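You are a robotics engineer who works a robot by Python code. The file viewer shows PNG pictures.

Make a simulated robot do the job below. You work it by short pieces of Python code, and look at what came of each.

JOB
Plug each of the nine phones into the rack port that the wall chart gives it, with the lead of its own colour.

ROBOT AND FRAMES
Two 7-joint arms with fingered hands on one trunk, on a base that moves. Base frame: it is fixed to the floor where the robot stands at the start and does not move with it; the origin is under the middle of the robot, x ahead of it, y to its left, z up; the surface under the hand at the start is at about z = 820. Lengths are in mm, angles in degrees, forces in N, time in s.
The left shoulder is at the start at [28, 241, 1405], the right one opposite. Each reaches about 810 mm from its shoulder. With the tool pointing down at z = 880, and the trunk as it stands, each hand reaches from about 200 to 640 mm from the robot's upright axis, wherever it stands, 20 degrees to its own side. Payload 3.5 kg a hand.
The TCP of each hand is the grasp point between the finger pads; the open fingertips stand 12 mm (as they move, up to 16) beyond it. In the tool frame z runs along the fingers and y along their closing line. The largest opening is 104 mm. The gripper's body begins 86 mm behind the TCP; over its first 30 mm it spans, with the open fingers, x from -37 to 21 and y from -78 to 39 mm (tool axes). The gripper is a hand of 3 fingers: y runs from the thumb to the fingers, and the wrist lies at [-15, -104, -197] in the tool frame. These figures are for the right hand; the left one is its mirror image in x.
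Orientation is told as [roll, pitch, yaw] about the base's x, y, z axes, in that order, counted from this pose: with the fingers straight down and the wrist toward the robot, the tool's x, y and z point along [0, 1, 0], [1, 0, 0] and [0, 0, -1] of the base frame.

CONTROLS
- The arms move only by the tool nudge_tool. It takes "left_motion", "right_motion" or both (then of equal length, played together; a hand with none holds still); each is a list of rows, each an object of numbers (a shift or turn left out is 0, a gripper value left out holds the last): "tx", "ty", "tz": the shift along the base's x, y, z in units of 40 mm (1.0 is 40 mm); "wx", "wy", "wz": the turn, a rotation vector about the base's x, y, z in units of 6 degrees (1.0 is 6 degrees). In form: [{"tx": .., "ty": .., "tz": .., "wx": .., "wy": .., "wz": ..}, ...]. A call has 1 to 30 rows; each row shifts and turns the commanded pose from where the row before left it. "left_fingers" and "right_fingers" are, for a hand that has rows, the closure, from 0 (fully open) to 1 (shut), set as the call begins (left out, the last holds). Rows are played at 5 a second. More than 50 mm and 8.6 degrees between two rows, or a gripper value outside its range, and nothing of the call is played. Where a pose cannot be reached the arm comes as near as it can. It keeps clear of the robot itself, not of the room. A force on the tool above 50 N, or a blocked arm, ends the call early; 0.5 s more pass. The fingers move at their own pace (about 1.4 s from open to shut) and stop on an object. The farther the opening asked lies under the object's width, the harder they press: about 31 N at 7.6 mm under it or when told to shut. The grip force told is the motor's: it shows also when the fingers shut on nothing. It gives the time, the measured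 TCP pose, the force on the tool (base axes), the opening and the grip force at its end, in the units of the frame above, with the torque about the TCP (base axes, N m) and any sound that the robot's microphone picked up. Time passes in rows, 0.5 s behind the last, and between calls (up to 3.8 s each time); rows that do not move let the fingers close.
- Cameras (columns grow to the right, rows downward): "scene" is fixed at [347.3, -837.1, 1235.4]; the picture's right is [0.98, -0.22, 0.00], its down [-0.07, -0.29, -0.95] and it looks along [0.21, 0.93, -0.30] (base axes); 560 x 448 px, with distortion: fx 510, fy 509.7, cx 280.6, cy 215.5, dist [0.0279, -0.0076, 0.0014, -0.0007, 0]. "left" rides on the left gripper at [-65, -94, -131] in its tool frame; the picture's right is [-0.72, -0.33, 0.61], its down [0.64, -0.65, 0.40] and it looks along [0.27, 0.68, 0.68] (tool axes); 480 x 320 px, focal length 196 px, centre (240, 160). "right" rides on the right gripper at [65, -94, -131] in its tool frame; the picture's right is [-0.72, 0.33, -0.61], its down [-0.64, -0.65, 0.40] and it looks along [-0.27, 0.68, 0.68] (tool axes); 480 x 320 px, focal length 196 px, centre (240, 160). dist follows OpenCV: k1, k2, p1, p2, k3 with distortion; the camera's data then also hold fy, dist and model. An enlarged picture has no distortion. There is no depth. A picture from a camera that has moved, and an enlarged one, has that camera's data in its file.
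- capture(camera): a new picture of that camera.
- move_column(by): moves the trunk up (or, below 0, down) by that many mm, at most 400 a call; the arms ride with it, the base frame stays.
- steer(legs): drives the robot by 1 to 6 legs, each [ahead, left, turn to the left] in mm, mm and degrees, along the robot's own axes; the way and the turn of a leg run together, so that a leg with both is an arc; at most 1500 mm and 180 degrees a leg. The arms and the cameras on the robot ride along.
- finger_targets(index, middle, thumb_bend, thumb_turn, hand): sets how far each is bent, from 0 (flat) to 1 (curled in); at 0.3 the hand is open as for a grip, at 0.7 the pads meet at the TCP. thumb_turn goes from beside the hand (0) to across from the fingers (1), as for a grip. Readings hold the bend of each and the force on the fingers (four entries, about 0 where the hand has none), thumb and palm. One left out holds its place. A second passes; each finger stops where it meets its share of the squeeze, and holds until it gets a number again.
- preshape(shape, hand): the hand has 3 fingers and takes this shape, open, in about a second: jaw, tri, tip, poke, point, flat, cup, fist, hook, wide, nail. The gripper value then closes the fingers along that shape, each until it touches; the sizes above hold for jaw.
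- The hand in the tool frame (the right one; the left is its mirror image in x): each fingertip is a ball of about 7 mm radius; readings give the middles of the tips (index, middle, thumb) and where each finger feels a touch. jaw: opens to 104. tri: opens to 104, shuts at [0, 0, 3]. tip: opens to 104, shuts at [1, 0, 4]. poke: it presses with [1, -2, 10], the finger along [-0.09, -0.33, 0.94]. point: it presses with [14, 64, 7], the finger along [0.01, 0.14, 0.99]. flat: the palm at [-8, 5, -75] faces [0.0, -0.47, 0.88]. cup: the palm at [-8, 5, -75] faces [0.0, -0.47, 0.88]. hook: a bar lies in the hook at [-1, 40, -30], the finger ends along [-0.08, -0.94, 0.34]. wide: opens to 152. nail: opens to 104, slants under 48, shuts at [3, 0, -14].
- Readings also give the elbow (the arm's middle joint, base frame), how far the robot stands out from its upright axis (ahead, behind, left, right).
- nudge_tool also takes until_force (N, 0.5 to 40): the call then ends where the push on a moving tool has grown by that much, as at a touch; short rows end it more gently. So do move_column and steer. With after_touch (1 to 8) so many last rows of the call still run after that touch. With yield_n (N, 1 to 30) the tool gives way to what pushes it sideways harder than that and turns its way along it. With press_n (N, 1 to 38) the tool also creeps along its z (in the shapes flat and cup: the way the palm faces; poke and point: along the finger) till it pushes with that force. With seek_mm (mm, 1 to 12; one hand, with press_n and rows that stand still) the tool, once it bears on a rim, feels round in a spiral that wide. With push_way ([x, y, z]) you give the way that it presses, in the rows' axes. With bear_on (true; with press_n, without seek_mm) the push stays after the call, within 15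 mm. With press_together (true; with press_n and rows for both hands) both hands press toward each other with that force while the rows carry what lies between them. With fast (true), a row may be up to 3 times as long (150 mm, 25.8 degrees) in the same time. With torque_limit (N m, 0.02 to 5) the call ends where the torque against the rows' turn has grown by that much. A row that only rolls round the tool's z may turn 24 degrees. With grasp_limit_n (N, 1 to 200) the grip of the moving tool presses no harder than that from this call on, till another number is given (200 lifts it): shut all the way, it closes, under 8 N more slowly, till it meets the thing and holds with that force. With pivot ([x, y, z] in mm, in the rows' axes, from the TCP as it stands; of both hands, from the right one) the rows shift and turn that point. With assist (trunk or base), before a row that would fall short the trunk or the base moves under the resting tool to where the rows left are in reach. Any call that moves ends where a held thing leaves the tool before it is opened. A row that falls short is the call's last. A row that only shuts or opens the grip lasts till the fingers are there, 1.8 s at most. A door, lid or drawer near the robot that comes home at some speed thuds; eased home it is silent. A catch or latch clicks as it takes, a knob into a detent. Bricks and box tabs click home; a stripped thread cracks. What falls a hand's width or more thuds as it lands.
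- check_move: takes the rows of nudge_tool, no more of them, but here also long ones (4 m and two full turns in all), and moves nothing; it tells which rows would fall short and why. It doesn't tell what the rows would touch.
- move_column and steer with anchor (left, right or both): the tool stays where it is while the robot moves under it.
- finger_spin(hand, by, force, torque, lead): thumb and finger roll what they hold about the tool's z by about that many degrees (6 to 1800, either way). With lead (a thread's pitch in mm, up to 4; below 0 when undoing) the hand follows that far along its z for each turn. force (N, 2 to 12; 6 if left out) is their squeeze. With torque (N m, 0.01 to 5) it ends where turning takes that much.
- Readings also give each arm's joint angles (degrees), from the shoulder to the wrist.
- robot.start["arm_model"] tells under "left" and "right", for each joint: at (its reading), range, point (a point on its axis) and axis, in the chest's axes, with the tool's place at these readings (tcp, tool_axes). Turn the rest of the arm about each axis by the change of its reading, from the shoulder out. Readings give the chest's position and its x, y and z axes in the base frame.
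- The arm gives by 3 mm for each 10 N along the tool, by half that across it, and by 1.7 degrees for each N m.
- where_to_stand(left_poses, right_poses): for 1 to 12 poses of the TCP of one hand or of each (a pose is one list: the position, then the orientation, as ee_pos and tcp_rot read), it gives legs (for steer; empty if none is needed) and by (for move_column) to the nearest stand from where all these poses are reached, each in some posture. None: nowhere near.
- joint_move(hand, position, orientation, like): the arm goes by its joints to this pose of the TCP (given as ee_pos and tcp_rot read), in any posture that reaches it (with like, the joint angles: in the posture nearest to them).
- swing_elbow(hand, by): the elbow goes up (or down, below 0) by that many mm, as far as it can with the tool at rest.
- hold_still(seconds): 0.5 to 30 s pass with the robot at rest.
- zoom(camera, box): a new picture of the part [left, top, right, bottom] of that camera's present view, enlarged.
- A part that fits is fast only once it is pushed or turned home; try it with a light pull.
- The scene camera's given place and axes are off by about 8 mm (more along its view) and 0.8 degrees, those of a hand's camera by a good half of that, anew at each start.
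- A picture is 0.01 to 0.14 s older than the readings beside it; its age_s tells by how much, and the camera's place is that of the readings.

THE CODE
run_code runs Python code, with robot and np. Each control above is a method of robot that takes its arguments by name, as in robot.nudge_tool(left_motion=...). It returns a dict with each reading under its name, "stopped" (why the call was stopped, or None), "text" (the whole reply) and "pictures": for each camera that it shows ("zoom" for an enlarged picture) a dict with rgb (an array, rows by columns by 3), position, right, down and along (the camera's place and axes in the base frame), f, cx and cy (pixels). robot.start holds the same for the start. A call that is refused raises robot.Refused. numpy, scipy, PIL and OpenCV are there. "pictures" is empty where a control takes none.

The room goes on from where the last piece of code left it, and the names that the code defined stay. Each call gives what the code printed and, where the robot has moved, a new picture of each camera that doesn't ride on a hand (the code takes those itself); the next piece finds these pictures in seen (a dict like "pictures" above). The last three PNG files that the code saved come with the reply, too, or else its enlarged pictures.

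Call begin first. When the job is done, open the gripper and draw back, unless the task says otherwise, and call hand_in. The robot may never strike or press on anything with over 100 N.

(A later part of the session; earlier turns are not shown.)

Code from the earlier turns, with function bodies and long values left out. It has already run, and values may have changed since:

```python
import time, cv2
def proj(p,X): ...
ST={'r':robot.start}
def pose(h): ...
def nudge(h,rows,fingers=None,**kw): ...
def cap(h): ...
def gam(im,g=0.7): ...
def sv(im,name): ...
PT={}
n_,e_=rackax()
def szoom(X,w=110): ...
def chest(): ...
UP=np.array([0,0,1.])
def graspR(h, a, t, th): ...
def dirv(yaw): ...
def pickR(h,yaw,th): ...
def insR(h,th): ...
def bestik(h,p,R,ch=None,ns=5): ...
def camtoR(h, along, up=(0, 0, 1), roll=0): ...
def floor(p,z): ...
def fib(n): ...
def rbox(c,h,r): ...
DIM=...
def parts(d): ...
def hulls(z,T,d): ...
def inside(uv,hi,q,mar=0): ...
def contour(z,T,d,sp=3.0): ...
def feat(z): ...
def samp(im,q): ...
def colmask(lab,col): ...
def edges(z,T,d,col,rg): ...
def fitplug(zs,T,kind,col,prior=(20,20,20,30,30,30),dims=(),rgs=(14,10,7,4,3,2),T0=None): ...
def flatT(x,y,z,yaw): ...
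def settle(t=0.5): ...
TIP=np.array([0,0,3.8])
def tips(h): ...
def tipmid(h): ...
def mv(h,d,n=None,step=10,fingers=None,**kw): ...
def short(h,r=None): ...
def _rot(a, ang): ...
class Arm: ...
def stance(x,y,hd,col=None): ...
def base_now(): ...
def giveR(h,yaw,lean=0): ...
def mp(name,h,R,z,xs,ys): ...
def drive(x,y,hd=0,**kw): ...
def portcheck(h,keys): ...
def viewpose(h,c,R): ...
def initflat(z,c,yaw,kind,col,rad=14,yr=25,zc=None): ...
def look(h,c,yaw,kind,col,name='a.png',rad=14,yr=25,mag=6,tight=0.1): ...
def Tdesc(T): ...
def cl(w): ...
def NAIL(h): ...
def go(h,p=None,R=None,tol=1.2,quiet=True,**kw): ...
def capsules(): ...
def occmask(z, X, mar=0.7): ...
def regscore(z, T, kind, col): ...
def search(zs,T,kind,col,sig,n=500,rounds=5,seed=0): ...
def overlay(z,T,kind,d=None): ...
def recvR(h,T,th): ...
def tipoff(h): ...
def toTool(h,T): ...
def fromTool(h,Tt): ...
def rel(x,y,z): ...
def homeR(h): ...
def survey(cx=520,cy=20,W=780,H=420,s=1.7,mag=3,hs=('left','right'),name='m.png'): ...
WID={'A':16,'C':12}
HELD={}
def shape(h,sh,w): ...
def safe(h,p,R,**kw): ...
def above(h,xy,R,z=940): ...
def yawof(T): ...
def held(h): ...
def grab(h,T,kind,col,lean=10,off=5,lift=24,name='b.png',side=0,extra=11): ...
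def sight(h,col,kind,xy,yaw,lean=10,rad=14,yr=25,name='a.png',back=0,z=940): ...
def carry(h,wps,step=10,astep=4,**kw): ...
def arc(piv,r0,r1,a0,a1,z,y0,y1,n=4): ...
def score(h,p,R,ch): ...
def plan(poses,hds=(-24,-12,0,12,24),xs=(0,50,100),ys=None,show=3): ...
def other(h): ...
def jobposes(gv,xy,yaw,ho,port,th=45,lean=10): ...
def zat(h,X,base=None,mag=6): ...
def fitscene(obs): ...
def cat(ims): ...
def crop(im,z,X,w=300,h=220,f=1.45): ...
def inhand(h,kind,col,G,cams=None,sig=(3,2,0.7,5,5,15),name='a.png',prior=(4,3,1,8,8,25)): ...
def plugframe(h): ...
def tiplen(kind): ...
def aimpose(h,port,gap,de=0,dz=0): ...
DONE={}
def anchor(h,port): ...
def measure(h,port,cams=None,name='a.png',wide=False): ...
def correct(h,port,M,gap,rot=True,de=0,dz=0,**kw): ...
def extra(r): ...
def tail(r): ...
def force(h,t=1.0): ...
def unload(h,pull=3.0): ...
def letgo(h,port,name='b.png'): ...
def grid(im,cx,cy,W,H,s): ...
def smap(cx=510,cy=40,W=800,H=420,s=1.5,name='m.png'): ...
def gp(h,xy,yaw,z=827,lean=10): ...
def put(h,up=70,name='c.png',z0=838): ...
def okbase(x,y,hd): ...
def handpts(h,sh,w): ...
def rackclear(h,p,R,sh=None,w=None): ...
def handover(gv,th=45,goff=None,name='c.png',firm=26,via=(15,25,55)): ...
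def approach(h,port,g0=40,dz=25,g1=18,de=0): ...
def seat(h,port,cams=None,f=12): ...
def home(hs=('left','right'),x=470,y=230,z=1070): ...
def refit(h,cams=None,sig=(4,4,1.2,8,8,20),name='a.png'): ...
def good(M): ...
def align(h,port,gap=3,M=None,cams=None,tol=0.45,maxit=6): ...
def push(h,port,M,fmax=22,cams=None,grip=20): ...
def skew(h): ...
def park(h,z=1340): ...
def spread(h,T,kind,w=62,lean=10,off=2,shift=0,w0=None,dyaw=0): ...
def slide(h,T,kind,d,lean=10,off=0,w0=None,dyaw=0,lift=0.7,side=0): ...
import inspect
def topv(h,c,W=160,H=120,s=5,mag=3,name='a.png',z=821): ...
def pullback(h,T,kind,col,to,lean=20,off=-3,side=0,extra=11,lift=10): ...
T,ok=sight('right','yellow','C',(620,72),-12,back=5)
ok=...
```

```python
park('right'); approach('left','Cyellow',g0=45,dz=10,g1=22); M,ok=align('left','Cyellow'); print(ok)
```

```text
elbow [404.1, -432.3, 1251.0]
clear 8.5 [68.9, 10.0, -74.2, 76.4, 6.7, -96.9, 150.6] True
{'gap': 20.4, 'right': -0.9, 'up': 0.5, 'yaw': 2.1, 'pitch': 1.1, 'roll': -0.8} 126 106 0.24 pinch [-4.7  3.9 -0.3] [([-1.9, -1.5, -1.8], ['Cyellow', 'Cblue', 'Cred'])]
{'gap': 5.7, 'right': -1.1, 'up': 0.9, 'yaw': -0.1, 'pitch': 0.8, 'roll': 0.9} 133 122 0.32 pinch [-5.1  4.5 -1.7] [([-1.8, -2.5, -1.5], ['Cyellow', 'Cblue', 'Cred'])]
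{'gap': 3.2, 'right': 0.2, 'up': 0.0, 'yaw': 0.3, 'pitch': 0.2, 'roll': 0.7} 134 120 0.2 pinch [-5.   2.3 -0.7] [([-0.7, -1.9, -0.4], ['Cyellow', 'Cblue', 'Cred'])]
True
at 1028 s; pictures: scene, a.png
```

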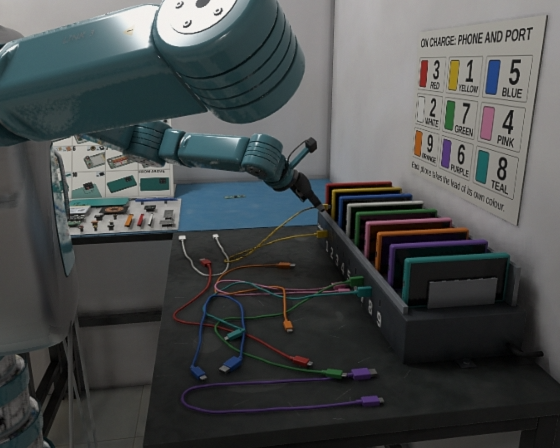

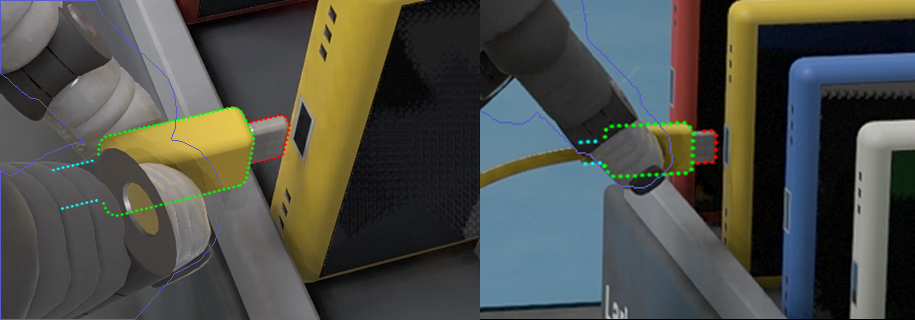

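```python
M,ok=push('left','Cyellow',M,fmax=18); print(ok); short('left')
```

```text
{'gap': -1.0, 'right': -0.3, 'up': -0.3, 'yaw': 2.3, 'pitch': -0.8, 'roll': 0.6} 135 103 0.5 pinch [-5.4  1.9 -0.6] [([-0.8, -0.7, -0.7], ['Cyellow', 'Cblue', 'Cred'])]
{'gap': -14.9, 'right': 1.1, 'up': 0.2, 'yaw': -4.8, 'pitch': -0.3, 'roll': -0.7} 76 49 0.55 pinch [-14.5   3.2  -0.1] [([-1.5, -1.7, -1.7], ['Cyellow'])]
forces [[-4.2, -0.4, -0.1], [-7.0, -2.4, 0.5], [-10.1, 1.1, 0.0]] snap False
False
left [690.0, 203.1, 932.5] F [-10.2, -0.3, 0.0] T [0.02, 0.0, -0.01] w 2.2 gf 20.2 ff [20.1, 0.0, 0.1, 0.0, 21.1, 0.0] tips [-2.1, 8.4, 3.8] [-0.1, -8.1, 1.6] touch [[0.0, 4.4, 4.6], None, [0.6, -3.2, 3.4]] stop None []
at 1033 s; pictures: scene, a.png
```

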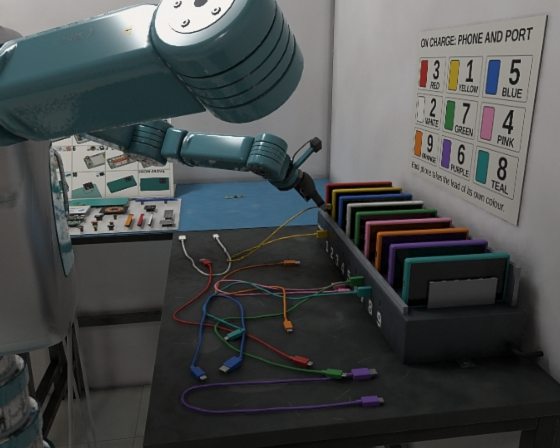

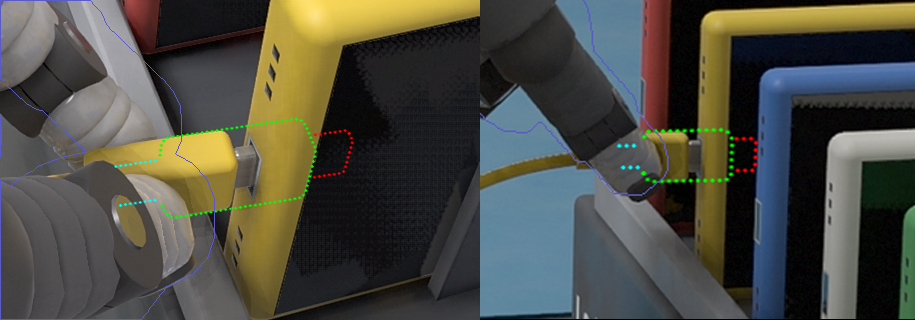

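```python
X=PT['Cyellow']-n_*4
z1=zat('left',X,mag=8); z2=zat('scene',X,mag=14) if False else szoom(X,50)
sv(cat([gam(z1['rgb']),gam(z2['rgb'],0.6)]),'a.png')
print(DIM)
```

```text
{'A': {'Lb': 24.4, 'Wb': 16.4, 'Tb': 8.4, 'rb': 1.7, 'Ls': 10, 'Ws': 12, 'Ts': 4.6, 'rs': 0, 'Lr': 7, 'rr': 2.8}, 'C': {'Lb': 22.4, 'Wb': 12.4, 'Tb': 7.3, 'rb': 1.8, 'Ls': 6.5, 'Ws': 8.2, 'Ts': 2.6, 'rs': 0.8, 'Lr': 7, 'rr': 2.8}}
at 1033 s; pictures: a.png
```

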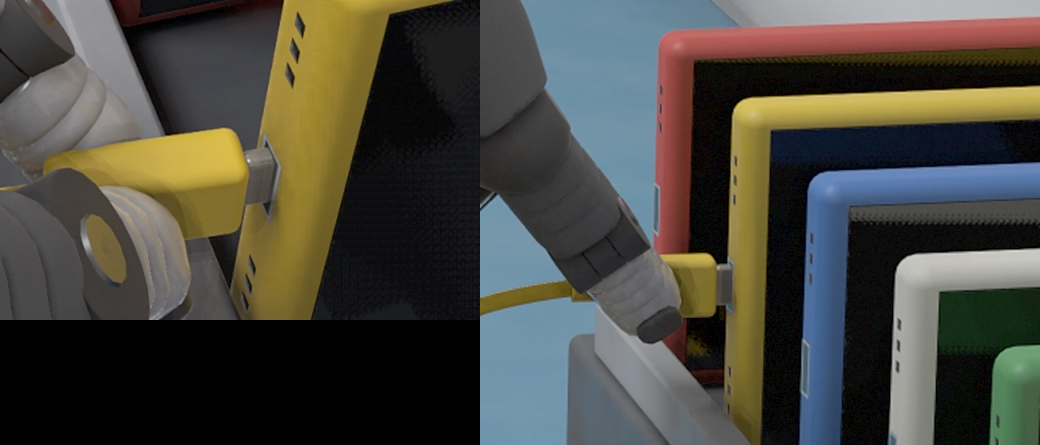

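```python
def phonemask(z,port):
    P=np.array([PT[port]+n_*a+e_*b+UP*c for a in (-0.3,160) for b in (-6.2,6.2) for c in (-39,39)])
    K=np.zeros(z['rgb'].shape[:2],np.uint8); cv2.fillConvexPoly(K,np.round(cv2.convexHull(proj(z,P).astype(np.float32))).astype(np.int32),1); K=cv2.dilate(K,np.ones((5,5),np.uint8))
    z['cm']=(colmask(feat(z),port[1:])*(1-K))[::2,::2]; z['occ']=np.maximum(z['occ'],K.astype(z['occ'].dtype)); return z
def measure(h,port,cams=None,name='a.png',wide=False):
    H=HELD[h]; kind,col=H['kind'],H['col']; G=fromTool(h,H['Tt']); zs=[]; X=G[0]+G[1][:,0]*10; used=[]
    for k in cams or [h,'scene']:
        z=occmask(zat(k,X),G[0])
        if k!='scene':
            sh,ks=anchor(k,port); z['position']=z['position']-sh; used.append((np.round(sh,1).tolist(),ks))
            if k==h: G=(G[0]-sh,G[1]); shh=sh
        if port[0]=='C': phonemask(z,port)
        zs.append(z)
    T1=search(zs,G,kind,col,(2,2,0.7,4,4,10),n=300,rounds=4) if wide else G
    T,d,i=fitplug(zs,T1,kind,col,prior=(3,3,1.5,6,6,15),rgs=(6,4,3,2,1.5),T0=G)
    H['Tt0']=H['Tt']; H['Tt']=toTool(h,(T[0]+shh,T[1])); tip=T[0]+T[1][:,0]*tiplen(kind)-PT[port]; a=T[1][:,0]; w=T[1][:,1]*(1 if h=='left' else -1)
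    out=dict(gap=-tip@n_,right=tip@e_,up=tip[2],yaw=np.degrees(np.arcsin(-a@e_)),pitch=np.degrees(np.arcsin(a[2])),roll=np.degrees(np.arcsin(w@e_)))
    print({k:round(float(v),1) for k,v in out.items()},i['n'],i['inl'],i['med'],'pinch',np.round(T[1].T@(tipmid(h)-shh-T[0]),1),used)
    if name: sv(cat([crop(overlay(z,T,kind),z,X+G[1][:,0]*3) if z['hand']=='scene' else overlay(z,T,kind) for z in zs]),name)
    out['T']=T; out['info']=i; return out
F_=plugframe('left'); HELD['left']['Tt']=toTool('left',(tipmid('left')-F_@np.array([-5.4,2,-0.6]),F_))
M=measure('left','Cyellow',wide=True)
```

```text
{'gap': -3.3, 'right': -0.7, 'up': -0.4, 'yaw': -1.3, 'pitch': -2.5, 'roll': -1.0} 41 35 0.47 pinch [-2.9  3.1 -0.6] [([-1.5, -1.7, -1.7], ['Cyellow'])]
at 1033 s; pictures: a.png
```

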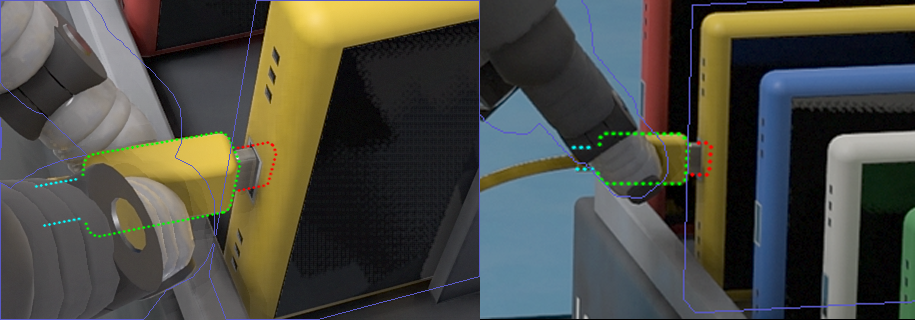

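```python
def phonemask(z,port):
    P=np.array([PT[port]+n_*a+e_*b+UP*c for a in (0.5,160) for b in (-5,5) for c in (-39,39)])
    K=np.zeros(z['rgb'].shape[:2],np.uint8); cv2.fillConvexPoly(K,np.round(cv2.convexHull(proj(z,P).astype(np.float32))).astype(np.int32),1); K=cv2.dilate(K,np.ones((3,3),np.uint8))
    z['cm']=(colmask(feat(z),port[1:])*(1-K))[::2,::2]; z['occ']=np.maximum(z['occ'],K.astype(z['occ'].dtype)); return z
for i in range(4):
    r=mv('left',n_*1.5,n=2); t=tail(r); F=force('left',0.5); t+=tail(ST['r']); print(np.round(F,1),t,pose('left')[0])
    if 'snap' in t or F[0]<-16: break
M=measure('left','Cyellow',wide=True); short('left')
```

```text
[-7.7 -0.2  1.5] heard: snap [692.7 203.7 933.2]
{'gap': -6.1, 'right': -2.6, 'up': -1.1, 'yaw': -2.0, 'pitch': -4.9, 'roll': -1.6} 33 31 0.12 pinch [-4.4  4.4 -0.3] [([-0.6, -2.9, -2.6], ['Cyellow', 'Cblue', 'Cred'])]
left [692.7, 203.7, 933.2] F [-7.7, 0.8, 1.5] T [-0.01, 0.04, 0.0] w 2.2 gf 20.1 ff [19.8, 0.1, 0.0, 0.1, 20.9, 0.0] tips [-2.1, 8.4, 3.8] [-0.1, -8.1, 1.6] touch [[-1.2, 4.0, 4.1], None, [-0.3, -2.0, 3.1]] stop None []
at 1035 s; pictures: scene, a.png
```

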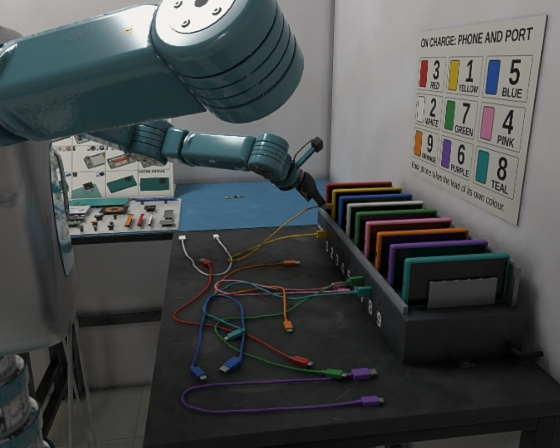

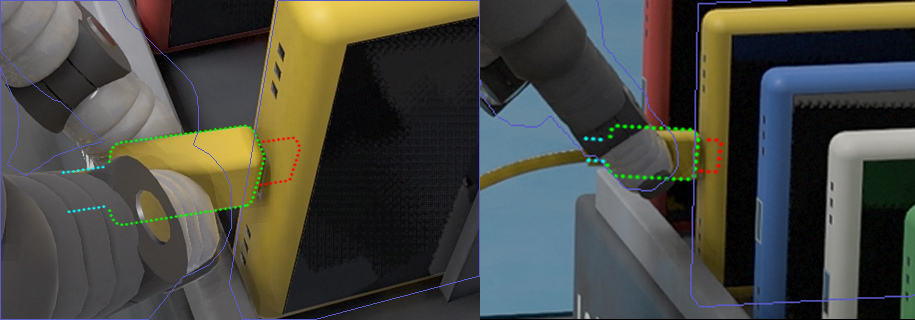

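```python
def letgo(h,port,name='b.png'):
    H=HELD[h]; F=unload(h,3.0 if port[0]=='A' else 1.2); M=measure(h,port,wide=True,name=None); print('light pull',np.round(F,1))
    mv(h,n_*F[0]/2.0,n=1); nudge(h,[{}]*4,cl(19)); short(h)
    R=pose(h)[1]; r=mv(h,-R[:,2]*30,step=6,until_force=4)
    if r['stopped']: print(r['stopped']); raise RuntimeError('retreat')
    X=PT[port]-n_*8; zs=[zat(h,X,mag=5),szoom(X,60)]
    sv(cat([gam(zs[0]['rgb']),cv2.resize(gam(zs[1]['rgb'],0.6),(400,320))]),name)
    mv(h,-R[:,2]*40+[0,0,25],step=12); short(h); DONE[port]=H['col']; HELD.pop(h)
M=seat('left','Cyellow',f=10); letgo('left','Cyellow')
```

```text
seat [-10.6   1.2   0.5]
{'gap': -7.4, 'right': -0.1, 'up': -0.2, 'yaw': -3.1, 'pitch': -1.8, 'roll': -0.7} 27 26 0.12 pinch [-3.4  2.9 -1.5] [([-0.7, -1.4, -1.5], ['Cblue', 'Cred', 'A2'])]
{'gap': -6.2, 'right': -0.8, 'up': 0.5, 'yaw': 0.2, 'pitch': -0.4, 'roll': -2.6} 33 30 0.2 pinch [-4.3  3.7 -0.6] [([-1.2, -2.7, -1.6], ['Cblue', 'Cred'])]
light pull [ 0.9  1.1 -0.3]
left [689.9, 202.9, 932.4] F [-0.3, -0.5, 0.6] T [-0.01, -0.02, 0.01] w 17.9 gf 0.1 ff [0.0, 0.1, 0.0, 0.0, 0.0, 0.1] tips [0.0, 16.2, 4.0] [-0.3, -16.3, 2.5] touch None stop None []
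left [642.9, 203.2, 1009.4] F [0.0, 0.2, 0.6] T [0.01, -0.01, 0.01] w 17.9 gf 0.0 ff [0.0, 0.0, 0.0, 0.1, 0.0, 0.1] tips [0.0, 16.2, 4.0] [-0.3, -16.3, 2.5] touch None stop None []
at 1046 s; pictures: scene, a.png, b.png
```

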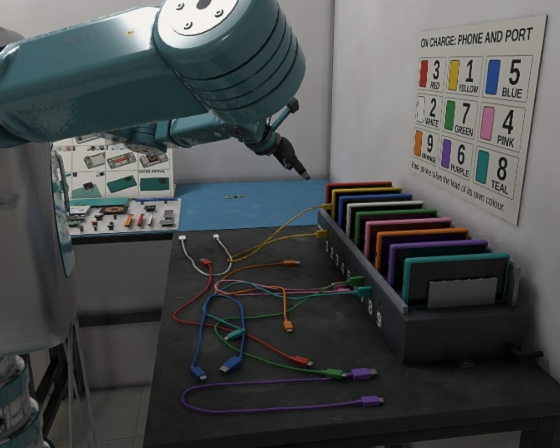

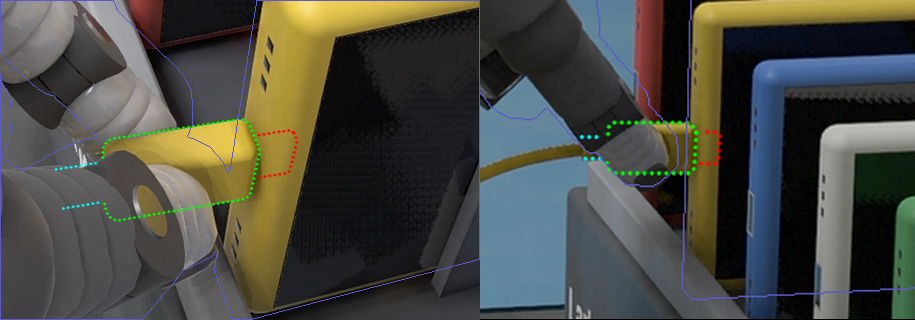

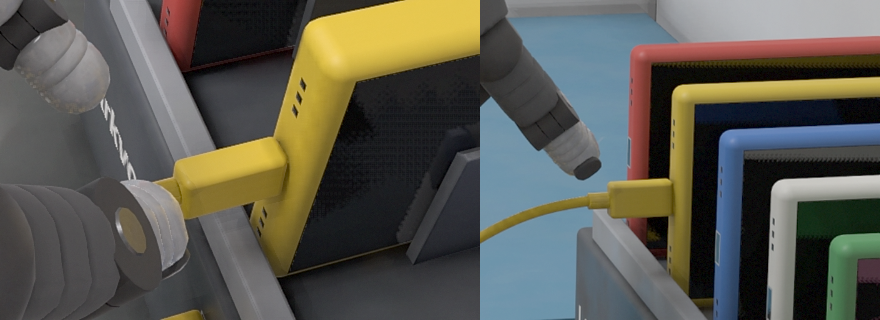

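```python
def good(M): i=M['info']; return i['inl']>=M.get('need',75) and i['inl']>0.72*i['n']
_measure=measure
def measure(h,port,cams=None,name='a.png',wide=False):
    M=_measure(h,port,cams,name,wide); M['need']=75 if port[0]=='A' else (55 if M['gap']>1 else 20); return M
smap(); home(); survey(cx=540,cy=40,W=640,H=380,s=2,name='b.png')
```

```text
at 1051 s; pictures: scene, m.png, b.png
```

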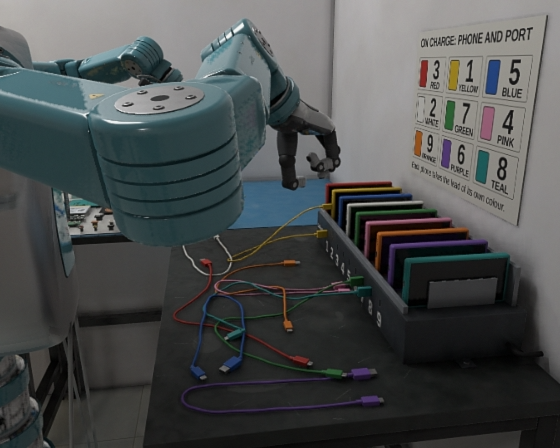

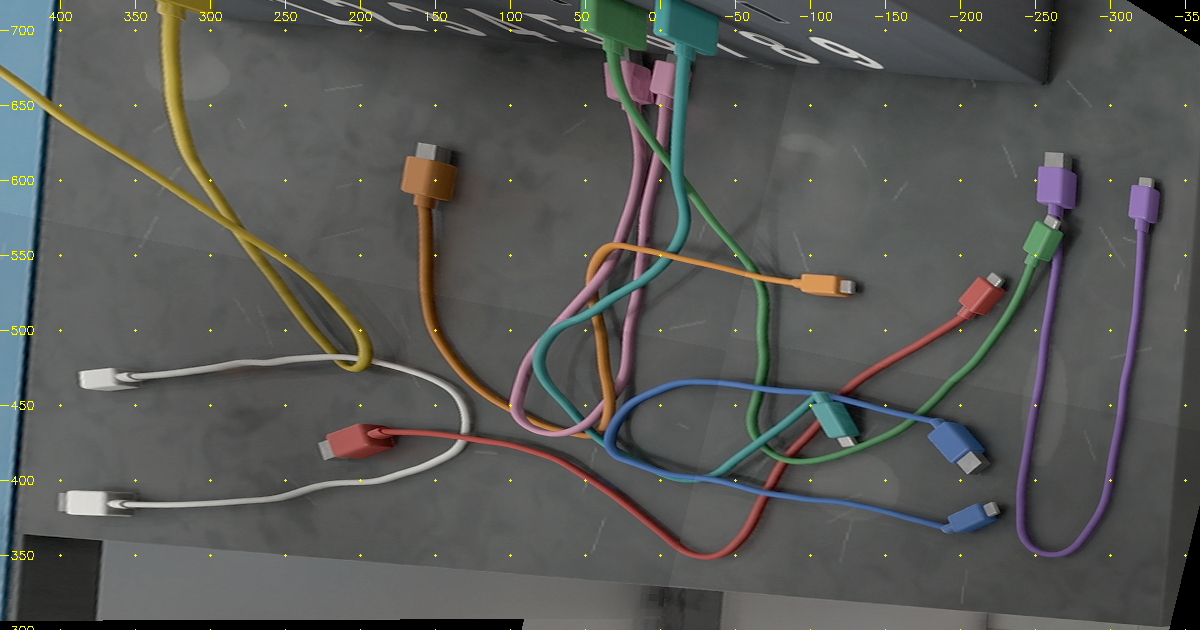

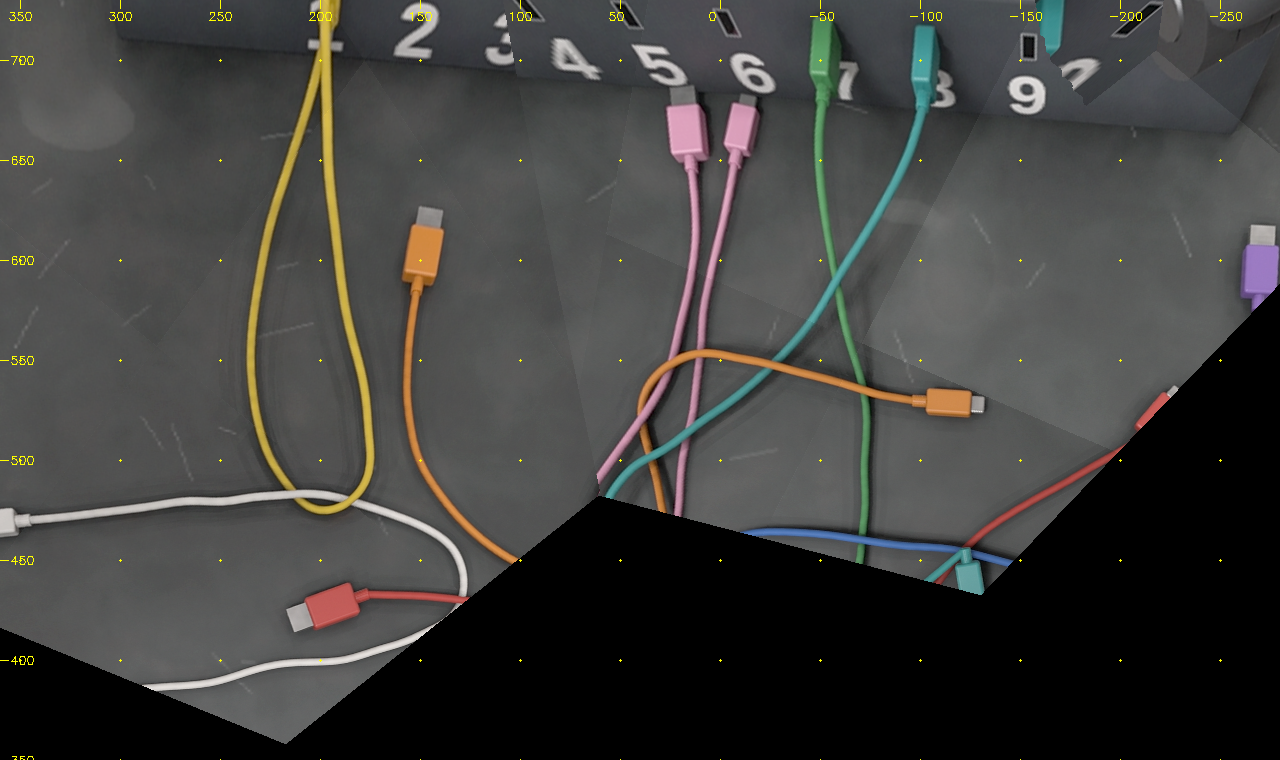

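```python
T,ok=sight('right','pink','A',(665,17),5,back=35,z=990,rad=8); print(ok)
Tc,z_=look('right',(666,-10),-8,'C','pink',name=None,rad=6,yr=15,tight=2); print(Tdesc(Tc),z_['info'])
topv('right',(640,5),W=160,H=110,mag=2.2,name='b.png')
```

```text
pink A {'c': [662.4, 16.5, 823.0], 'yaw': 5.8, 'pitch_up': -0.4, 'roll': 0.5} 176 156 0.24
True
{'c': [664.4, -10.2, 822.5], 'yaw': -11.4, 'pitch_up': -1.1, 'roll': 0.1} {'n': 185, 'inl': 176, 'med': 0.21, 'sd': array([0.1 , 0.07, 0.1 , 1.59, 1.01, 0.62])}
at 1055 s; pictures: scene, a.png, b.png
```

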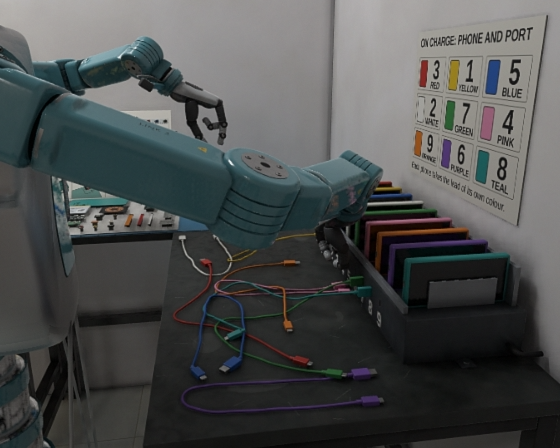

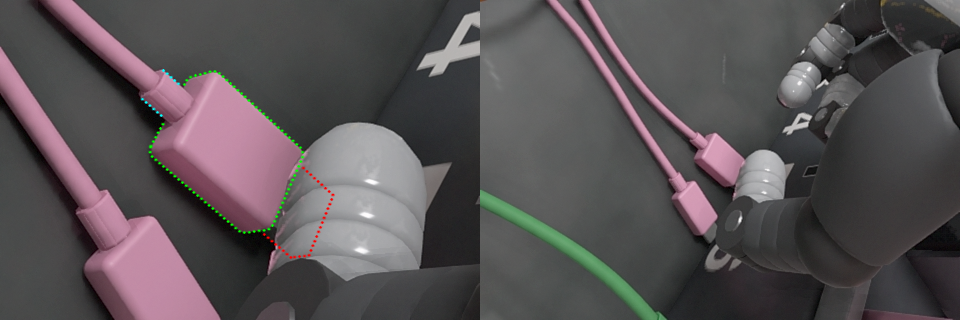

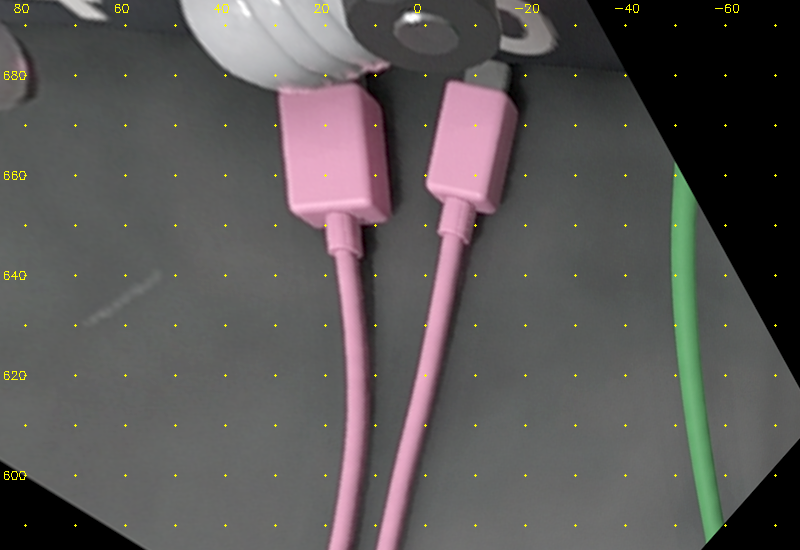

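```python
def drag(h,xy,yaw,ds,w0=13,lean=12,f=5,lift=0.5,name='c.png',pinch=True):
    R=giveR(h,yaw,lean); p=pose(h)[0]
    if p[2]<865: mv(h,[0,0,865-p[2]])
    shape(h,'tip',w0); print('rack clear',rackclear(h,np.array([xy[0],xy[1],828])-R@TIP,R,'tip',w0))
    go(h,np.array([xy[0],xy[1],848])-R@tipoff(h),R,tol=0.8); mv(h,[0,0,-8],n=2); r=mv(h,[0,0,-14],n=10,until_force=2); zt=tipmid(h)[2]; mv(h,[0,0,lift],n=1)
    z0=zat(h,tipmid(h),mag=4)
    if pinch: nudge(h,[{}]*4,1.0,grasp_limit_n=f); short(h)
    for d in ds:
        r=mv(h,[d[0],d[1],d[2] if len(d)>2 else 0],step=3,until_force=5)
        if r['stopped']: print(r['stopped']); break
    z=zat(h,tipmid(h),mag=4); nudge(h,[{}]*3,cl(w0+2)); sv(gam(np.hstack([z0['rgb'],z['rgb']])),name); mv(h,[0,0,28]); print('drag at z',round(zt,1))
drag('right',(642,17.8),3,[(0,6),(-34,40)])
T,ok=sight('right','pink','A',(628,60),0,back=10,rad=20,yr=40); print(ok)
```

```text
rack clear 14.4
right [641.1, 18.0, 835.6] F [-0.8, 0.0, 0.5] T [0.03, -0.02, 0.02] w 0.0 gf 4.3 ff [0.0, 0.0, 0.1, 0.1, 0.0, 0.1] tips [2.7, 1.8, 2.7] [-1.0, -7.9, 3.7] touch None stop None []
drag at z 830.3
pink A {'c': [633.6, 80.2, 823.0], 'yaw': 42.1, 'pitch_up': -0.3, 'roll': 0.2} 188 173 0.29
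True
at 1075 s; pictures: scene, c.png, a.png
```

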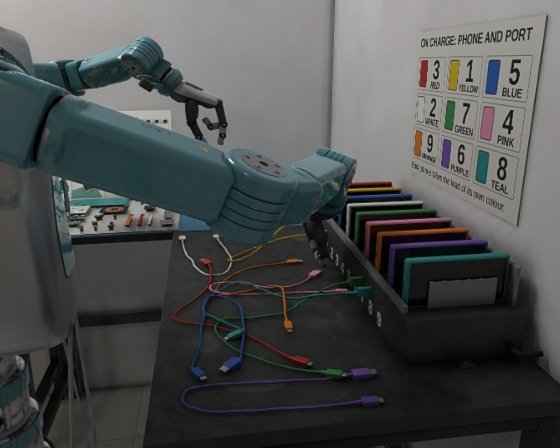

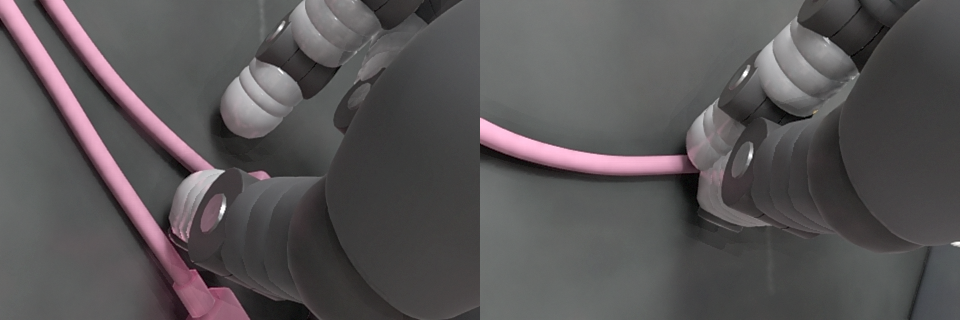

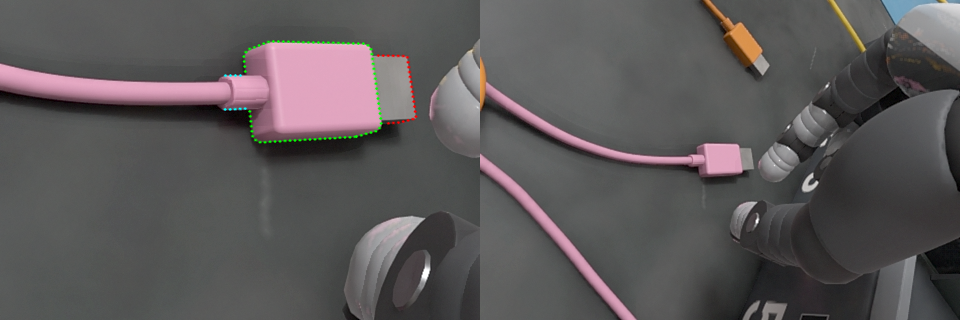

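```python
b=base_now(); ch=chest()
for h in ('right','left'):
  for ln in (10,20):
    _,p,R=gp(h,T[0][:2],yawof(T),lean=ln); print(h,ln,rackclear(h,p,R,'nail',27),score(h,p,R,stance(*b)))
print([round(score(h,p,R,stance(*b))) for h,p,R in jobposes('right',T[0][:2],yawof(T),(600,70,-5),'A4')])
st=plan(jobposes('right',T[0][:2],yawof(T),(600,70,-5),'A4'),hds=(0,12,24))
```

```text
right 10 -34.0 -99
right 20 -18.7 -99
left 10 9.8 31.968064296116125
left 20 13.7 33.284293684887245
[-99, 45, 51, 42, 10, 15]
(np.float64(8.7), 100, -100, 24, [25.0, 48.0, 52.0, 46.0, 13.0, 16.0])
(np.float64(8.5), 100, 0, 12, [20.0, 47.0, 38.0, 29.0, 11.0, 12.0])
(np.float64(5.9), 100, -25, 12, [8.0, 50.0, 37.0, 30.0, 15.0, 14.0])
at 1075 s; pictures: none, as the robot has not moved
```

```python
home(('right',))
T,ok=sight('left','pink','A',T[0][:2],yawof(T),back=30,z=990); print(ok)
if ok and grab('left',T,'A','pink',off=4,lift=14):
    carry('left',[(620,78,842,15),(606,74,842,-8),(612,72,840,-8)]); put('left',up=50)
```

```text
pink A {'c': [634.7, 80.1, 823.0], 'yaw': 41.8, 'pitch_up': -0.3, 'roll': 0.4} 140 127 0.23
True
tips at z 827.3 [[-6.4, 16.2, -7.4], None, None] w 12.3
left [642.2, 88.0, 827.3] F [0.7, 0.5, 0.0] T [-0.02, 0.0, 0.02] w 12.2 gf 2.9 ff [3.2, 0.0, 0.0, 0.0, 3.2, 0.0] tips [-3.9, 13.5, -13.9] [-3.2, -14.2, -15.7] touch [[-3.1, 7.6, -14.2], None, [-2.2, -6.8, -15.8]] stop None []
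left hand would fall short: row 14 (row 14: the arm is stretched; short by 3.0 mm and 0.0 degrees; the last pose is in reach with the trunk moved by -100.0 mm; with assist the robot looks for a place from which the rows are in reach)
left fingertips at the last pose, as now bent (base frame): [[615.0, 57.0, 843.0], [622.0, 73.0, 885.0], [618.0, 84.0, 844.0]]
Traceback (most recent call last):
  File "code117", line 4, in <module>
    carry('left',[(620,78,842,15),(606,74,842,-8),(612,72,840,-8)]); put('left',up=50)
    ~~~~~^^^^^^^^^^^^^^^^^^^^^^^^^^^^^^^^^^^^^^^^^^^^^^^^^^^^^^^^^^
  File "code45", line 7, in carry
    if not t.startswith('every'): print(t); raise RuntimeError('reach')
                                            ^^^^^^^^^^^^^^^^^^^^^^^^^^^
RuntimeError: reach
at 1094 s; pictures: scene, a.png, b.png
```

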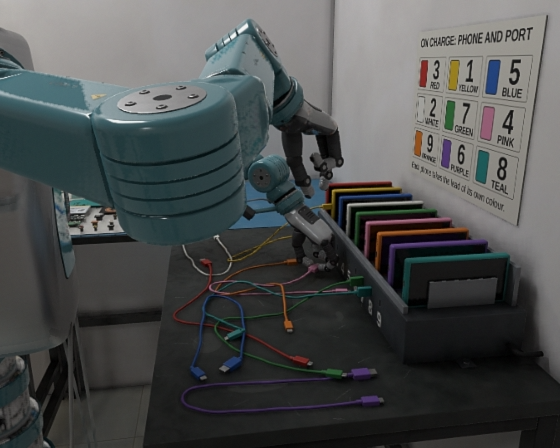

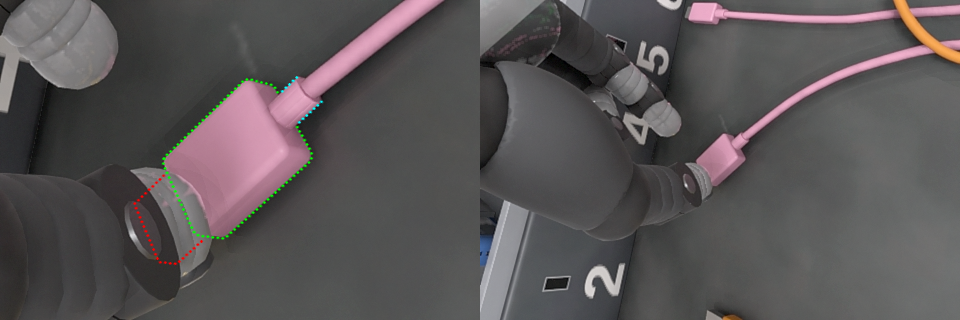

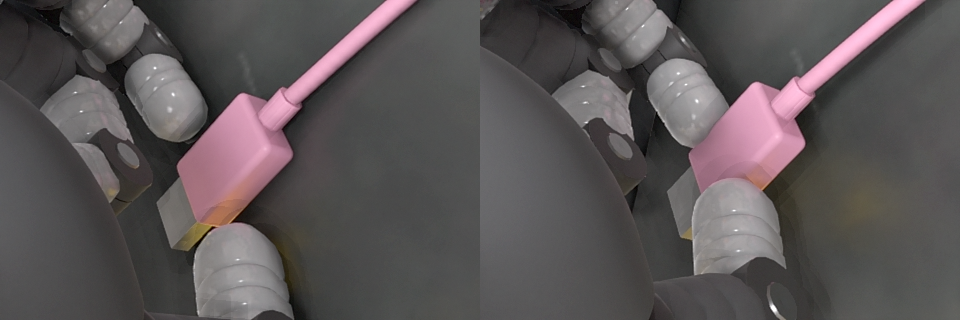

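```python
carry('left',[(618,80,842,25),(596,80,841,3)]); put('left',up=50); home(('left',))
st=plan(jobposes('right',(596,80),8,(600,70,-5),'A4'),hds=(0,12,24),show=5)
```

```text
left [606.9, 77.9, 830.0] F [0.4, -0.6, 0.1] T [0.01, -0.02, 0.03] w 12.2 gf 2.6 ff [3.0, 0.1, 0.1, 0.0, 3.2, 0.0] tips [-3.9, 13.5, -13.9] [-3.2, -14.2, -15.7] touch [[-3.5, 8.6, -14.3], None, [-2.4, -7.8, -14.8]] stop None []
put at [599.9  78.3 827.8]
(np.float64(20.7), 96, -200, 24, [27.0, 35.0, 61.0, 58.0, 26.0, 27.0])
(np.float64(18.5), 50, -100, 12, [21.0, 32.0, 52.0, 45.0, 21.0, 23.0])
(np.float64(18.4), 100, -125, 12, [24.0, 31.0, 41.0, 36.0, 23.0, 21.0])
(np.float64(18.2), 100, -100, 12, [29.0, 36.0, 39.0, 34.0, 22.0, 21.0])
(np.float64(18.1), 98, -175, 24, [34.0, 40.0, 59.0, 54.0, 23.0, 24.0])
at 1108 s; pictures: scene, c.png
```

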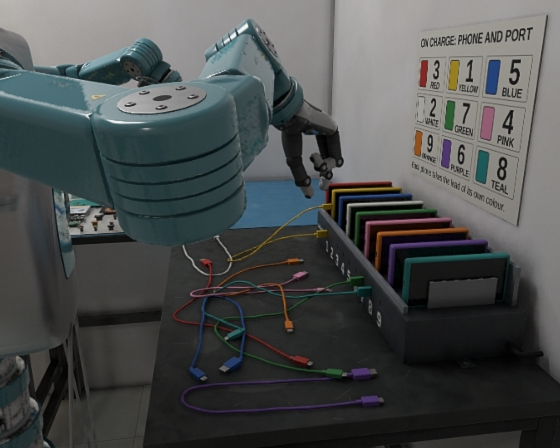

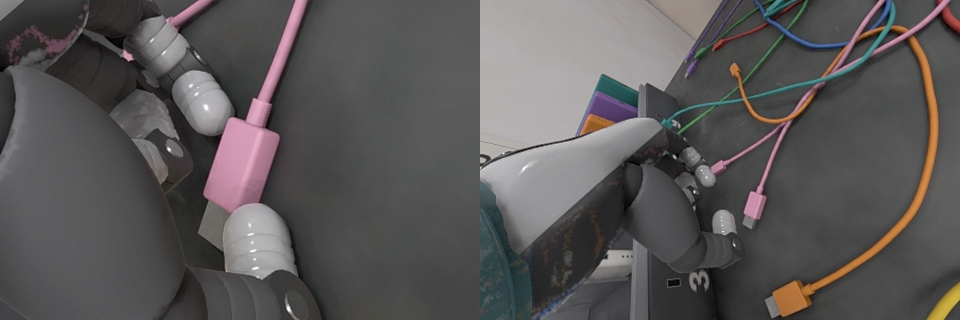

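```python
drive(100,-110,12)
T,ok=sight('right','pink','A',(605,86),25,back=25,z=990,rad=16,yr=40); print(ok); topv('right',(560,60),W=240,H=200,s=4,mag=1.3,name='b.png')
for ln in (10,20):
    _,p,R=gp('right',T[0][:2],yawof(T),lean=ln); print(ln,rackclear('right',p,R,'nail',27),score('right',p,R,stance(*base_now())))
```

```text
base [ 101.286 -109.203   12.368] [99.5, -111.1, 12.5] [525.0, 240.0, 580.0, 580.0]
pink A {'c': [602.7, 79.0, 823.0], 'yaw': 36.3, 'pitch_up': -0.4, 'roll': 0.4} 195 177 0.26
True
10 0.1 3.901781749768679
20 18.6 24.67979510291346
at 1114 s; pictures: scene, a.png, b.png
```

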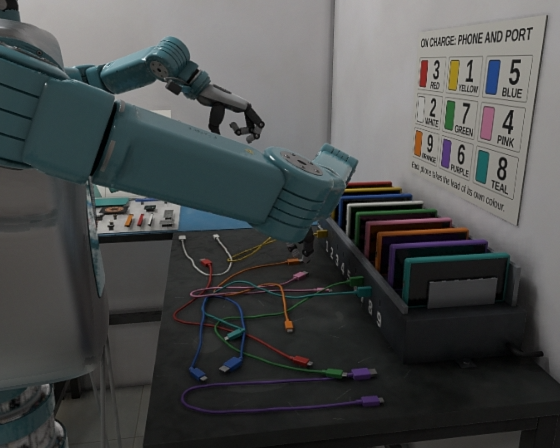

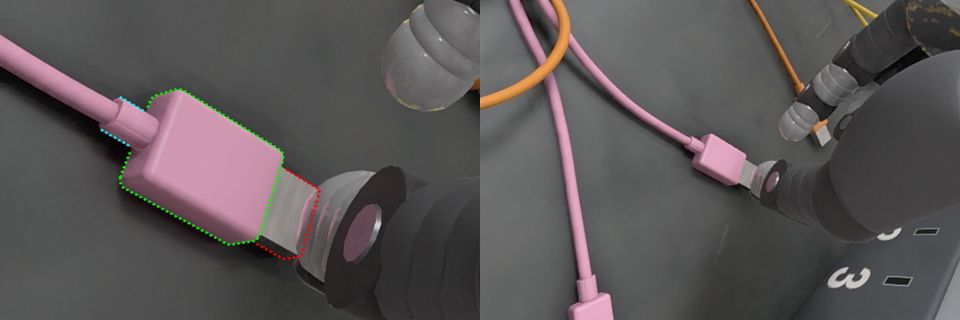

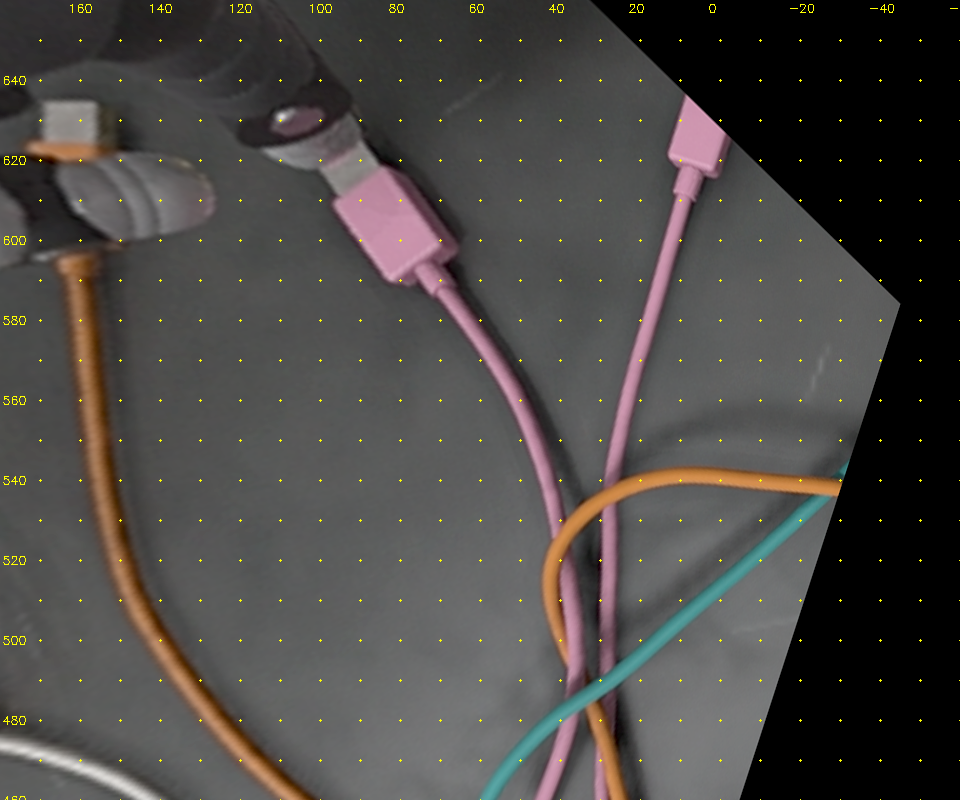

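```python
if grab('right',T,'A','pink',lean=16,off=5.5):
    HELD['right']['lean']=12
    ok=carry('right',[(600,70,870,20),(600,58,895,5),(600,55,908,-5)]); print(ok)
    sv(np.hstack([gam(zat('right',tipmid('right'),mag=4)['rgb']),gam(cap('right')['rgb'])]),'a.png')
```

```text
tips at z 827.4 [[5.8, 16.0, -7.2], None, None] w 12.3
right [611.9, 86.9, 836.9] F [-0.2, -0.2, 0.2] T [0.01, 0.0, -0.01] w 11.9 gf 3.1 ff [3.1, 0.0, 0.1, 0.0, 3.0, 0.1] tips [2.5, 12.2, -14.1] [2.7, -15.3, -15.2] touch [[3.2, 6.9, -12.9], None, [3.5, -9.3, -14.2]] stop None []
right [613.0, 55.2, 897.9] F [-0.4, -0.5, 0.0] T [0.03, 0.0, -0.02] w 11.7 gf 2.6 ff [3.0, 0.1, 0.0, 0.0, 3.1, 0.0] tips [2.5, 12.2, -14.1] [2.7, -15.3, -15.2] touch [[2.2, 7.2, -12.9], None, [3.5, -9.5, -15.1]] stop None []
True
at 1128 s; pictures: scene, b.png, a.png
```

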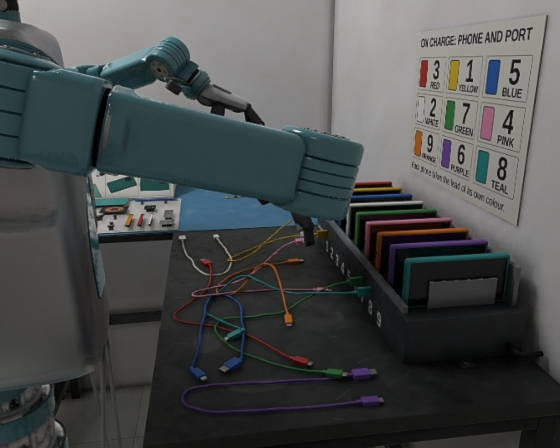

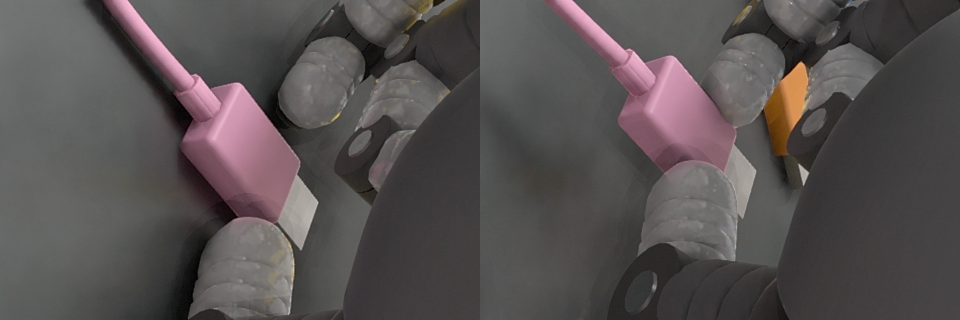

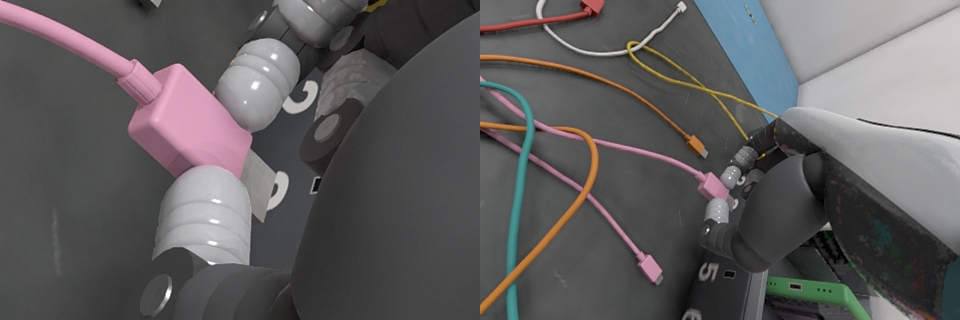

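```python
handover('right'); print(held('left'),skew('left'))
park('right'); approach('left','A4',dz=30); M,ok=align('left','A4'); print(ok)
```

```text
in giver {'c': [599.2, 55.8, 905.5], 'yaw': -3.6, 'pitch_up': 2.8, 'roll': -2.8} 192 175 0.2 pinch at [ 8.5 -1.4  5.7]
approach error [1.1 0.3 0.2] None
in receiver {'c': [600.0, 53.3, 905.6], 'yaw': -3.1, 'pitch_up': 8.0, 'roll': -5.1} 152 140 0.31 pinch at [-5.1  2.1  1.1] grip 8.8
True [-0.8 -0.8  1.5]
elbow [434.4, -529.6, 1269.4]
clear 8.9 [50.4, 3.5, -69.6, 83.3, -16.6, -105.7, 149.4] True
{'gap': 16.6, 'right': -0.1, 'up': 0.7, 'yaw': -0.7, 'pitch': 2.3, 'roll': -0.1} 135 102 0.44 pinch [-4.4  3.6  0.5] [([-1.6, -2.5, -2.0], ['A4', 'A3', 'Cwhite'])]
{'gap': 6.4, 'right': 2.5, 'up': 2.7, 'yaw': 0.5, 'pitch': -0.3, 'roll': 1.5} 156 147 0.36 pinch [-4.8  0.9  0.1] [([-0.2, -0.9, -0.7], ['A4', 'A3', 'A5'])]
{'gap': 3.4, 'right': 0.3, 'up': -0.0, 'yaw': 0.0, 'pitch': -0.0, 'roll': 1.3} 173 165 0.3 pinch [-4.8  1.9 -0.3] [([-0.7, -2.0, -1.6], ['A4', 'A3', 'A5'])]
True
at 1161 s; pictures: scene, c.png, a.png
```

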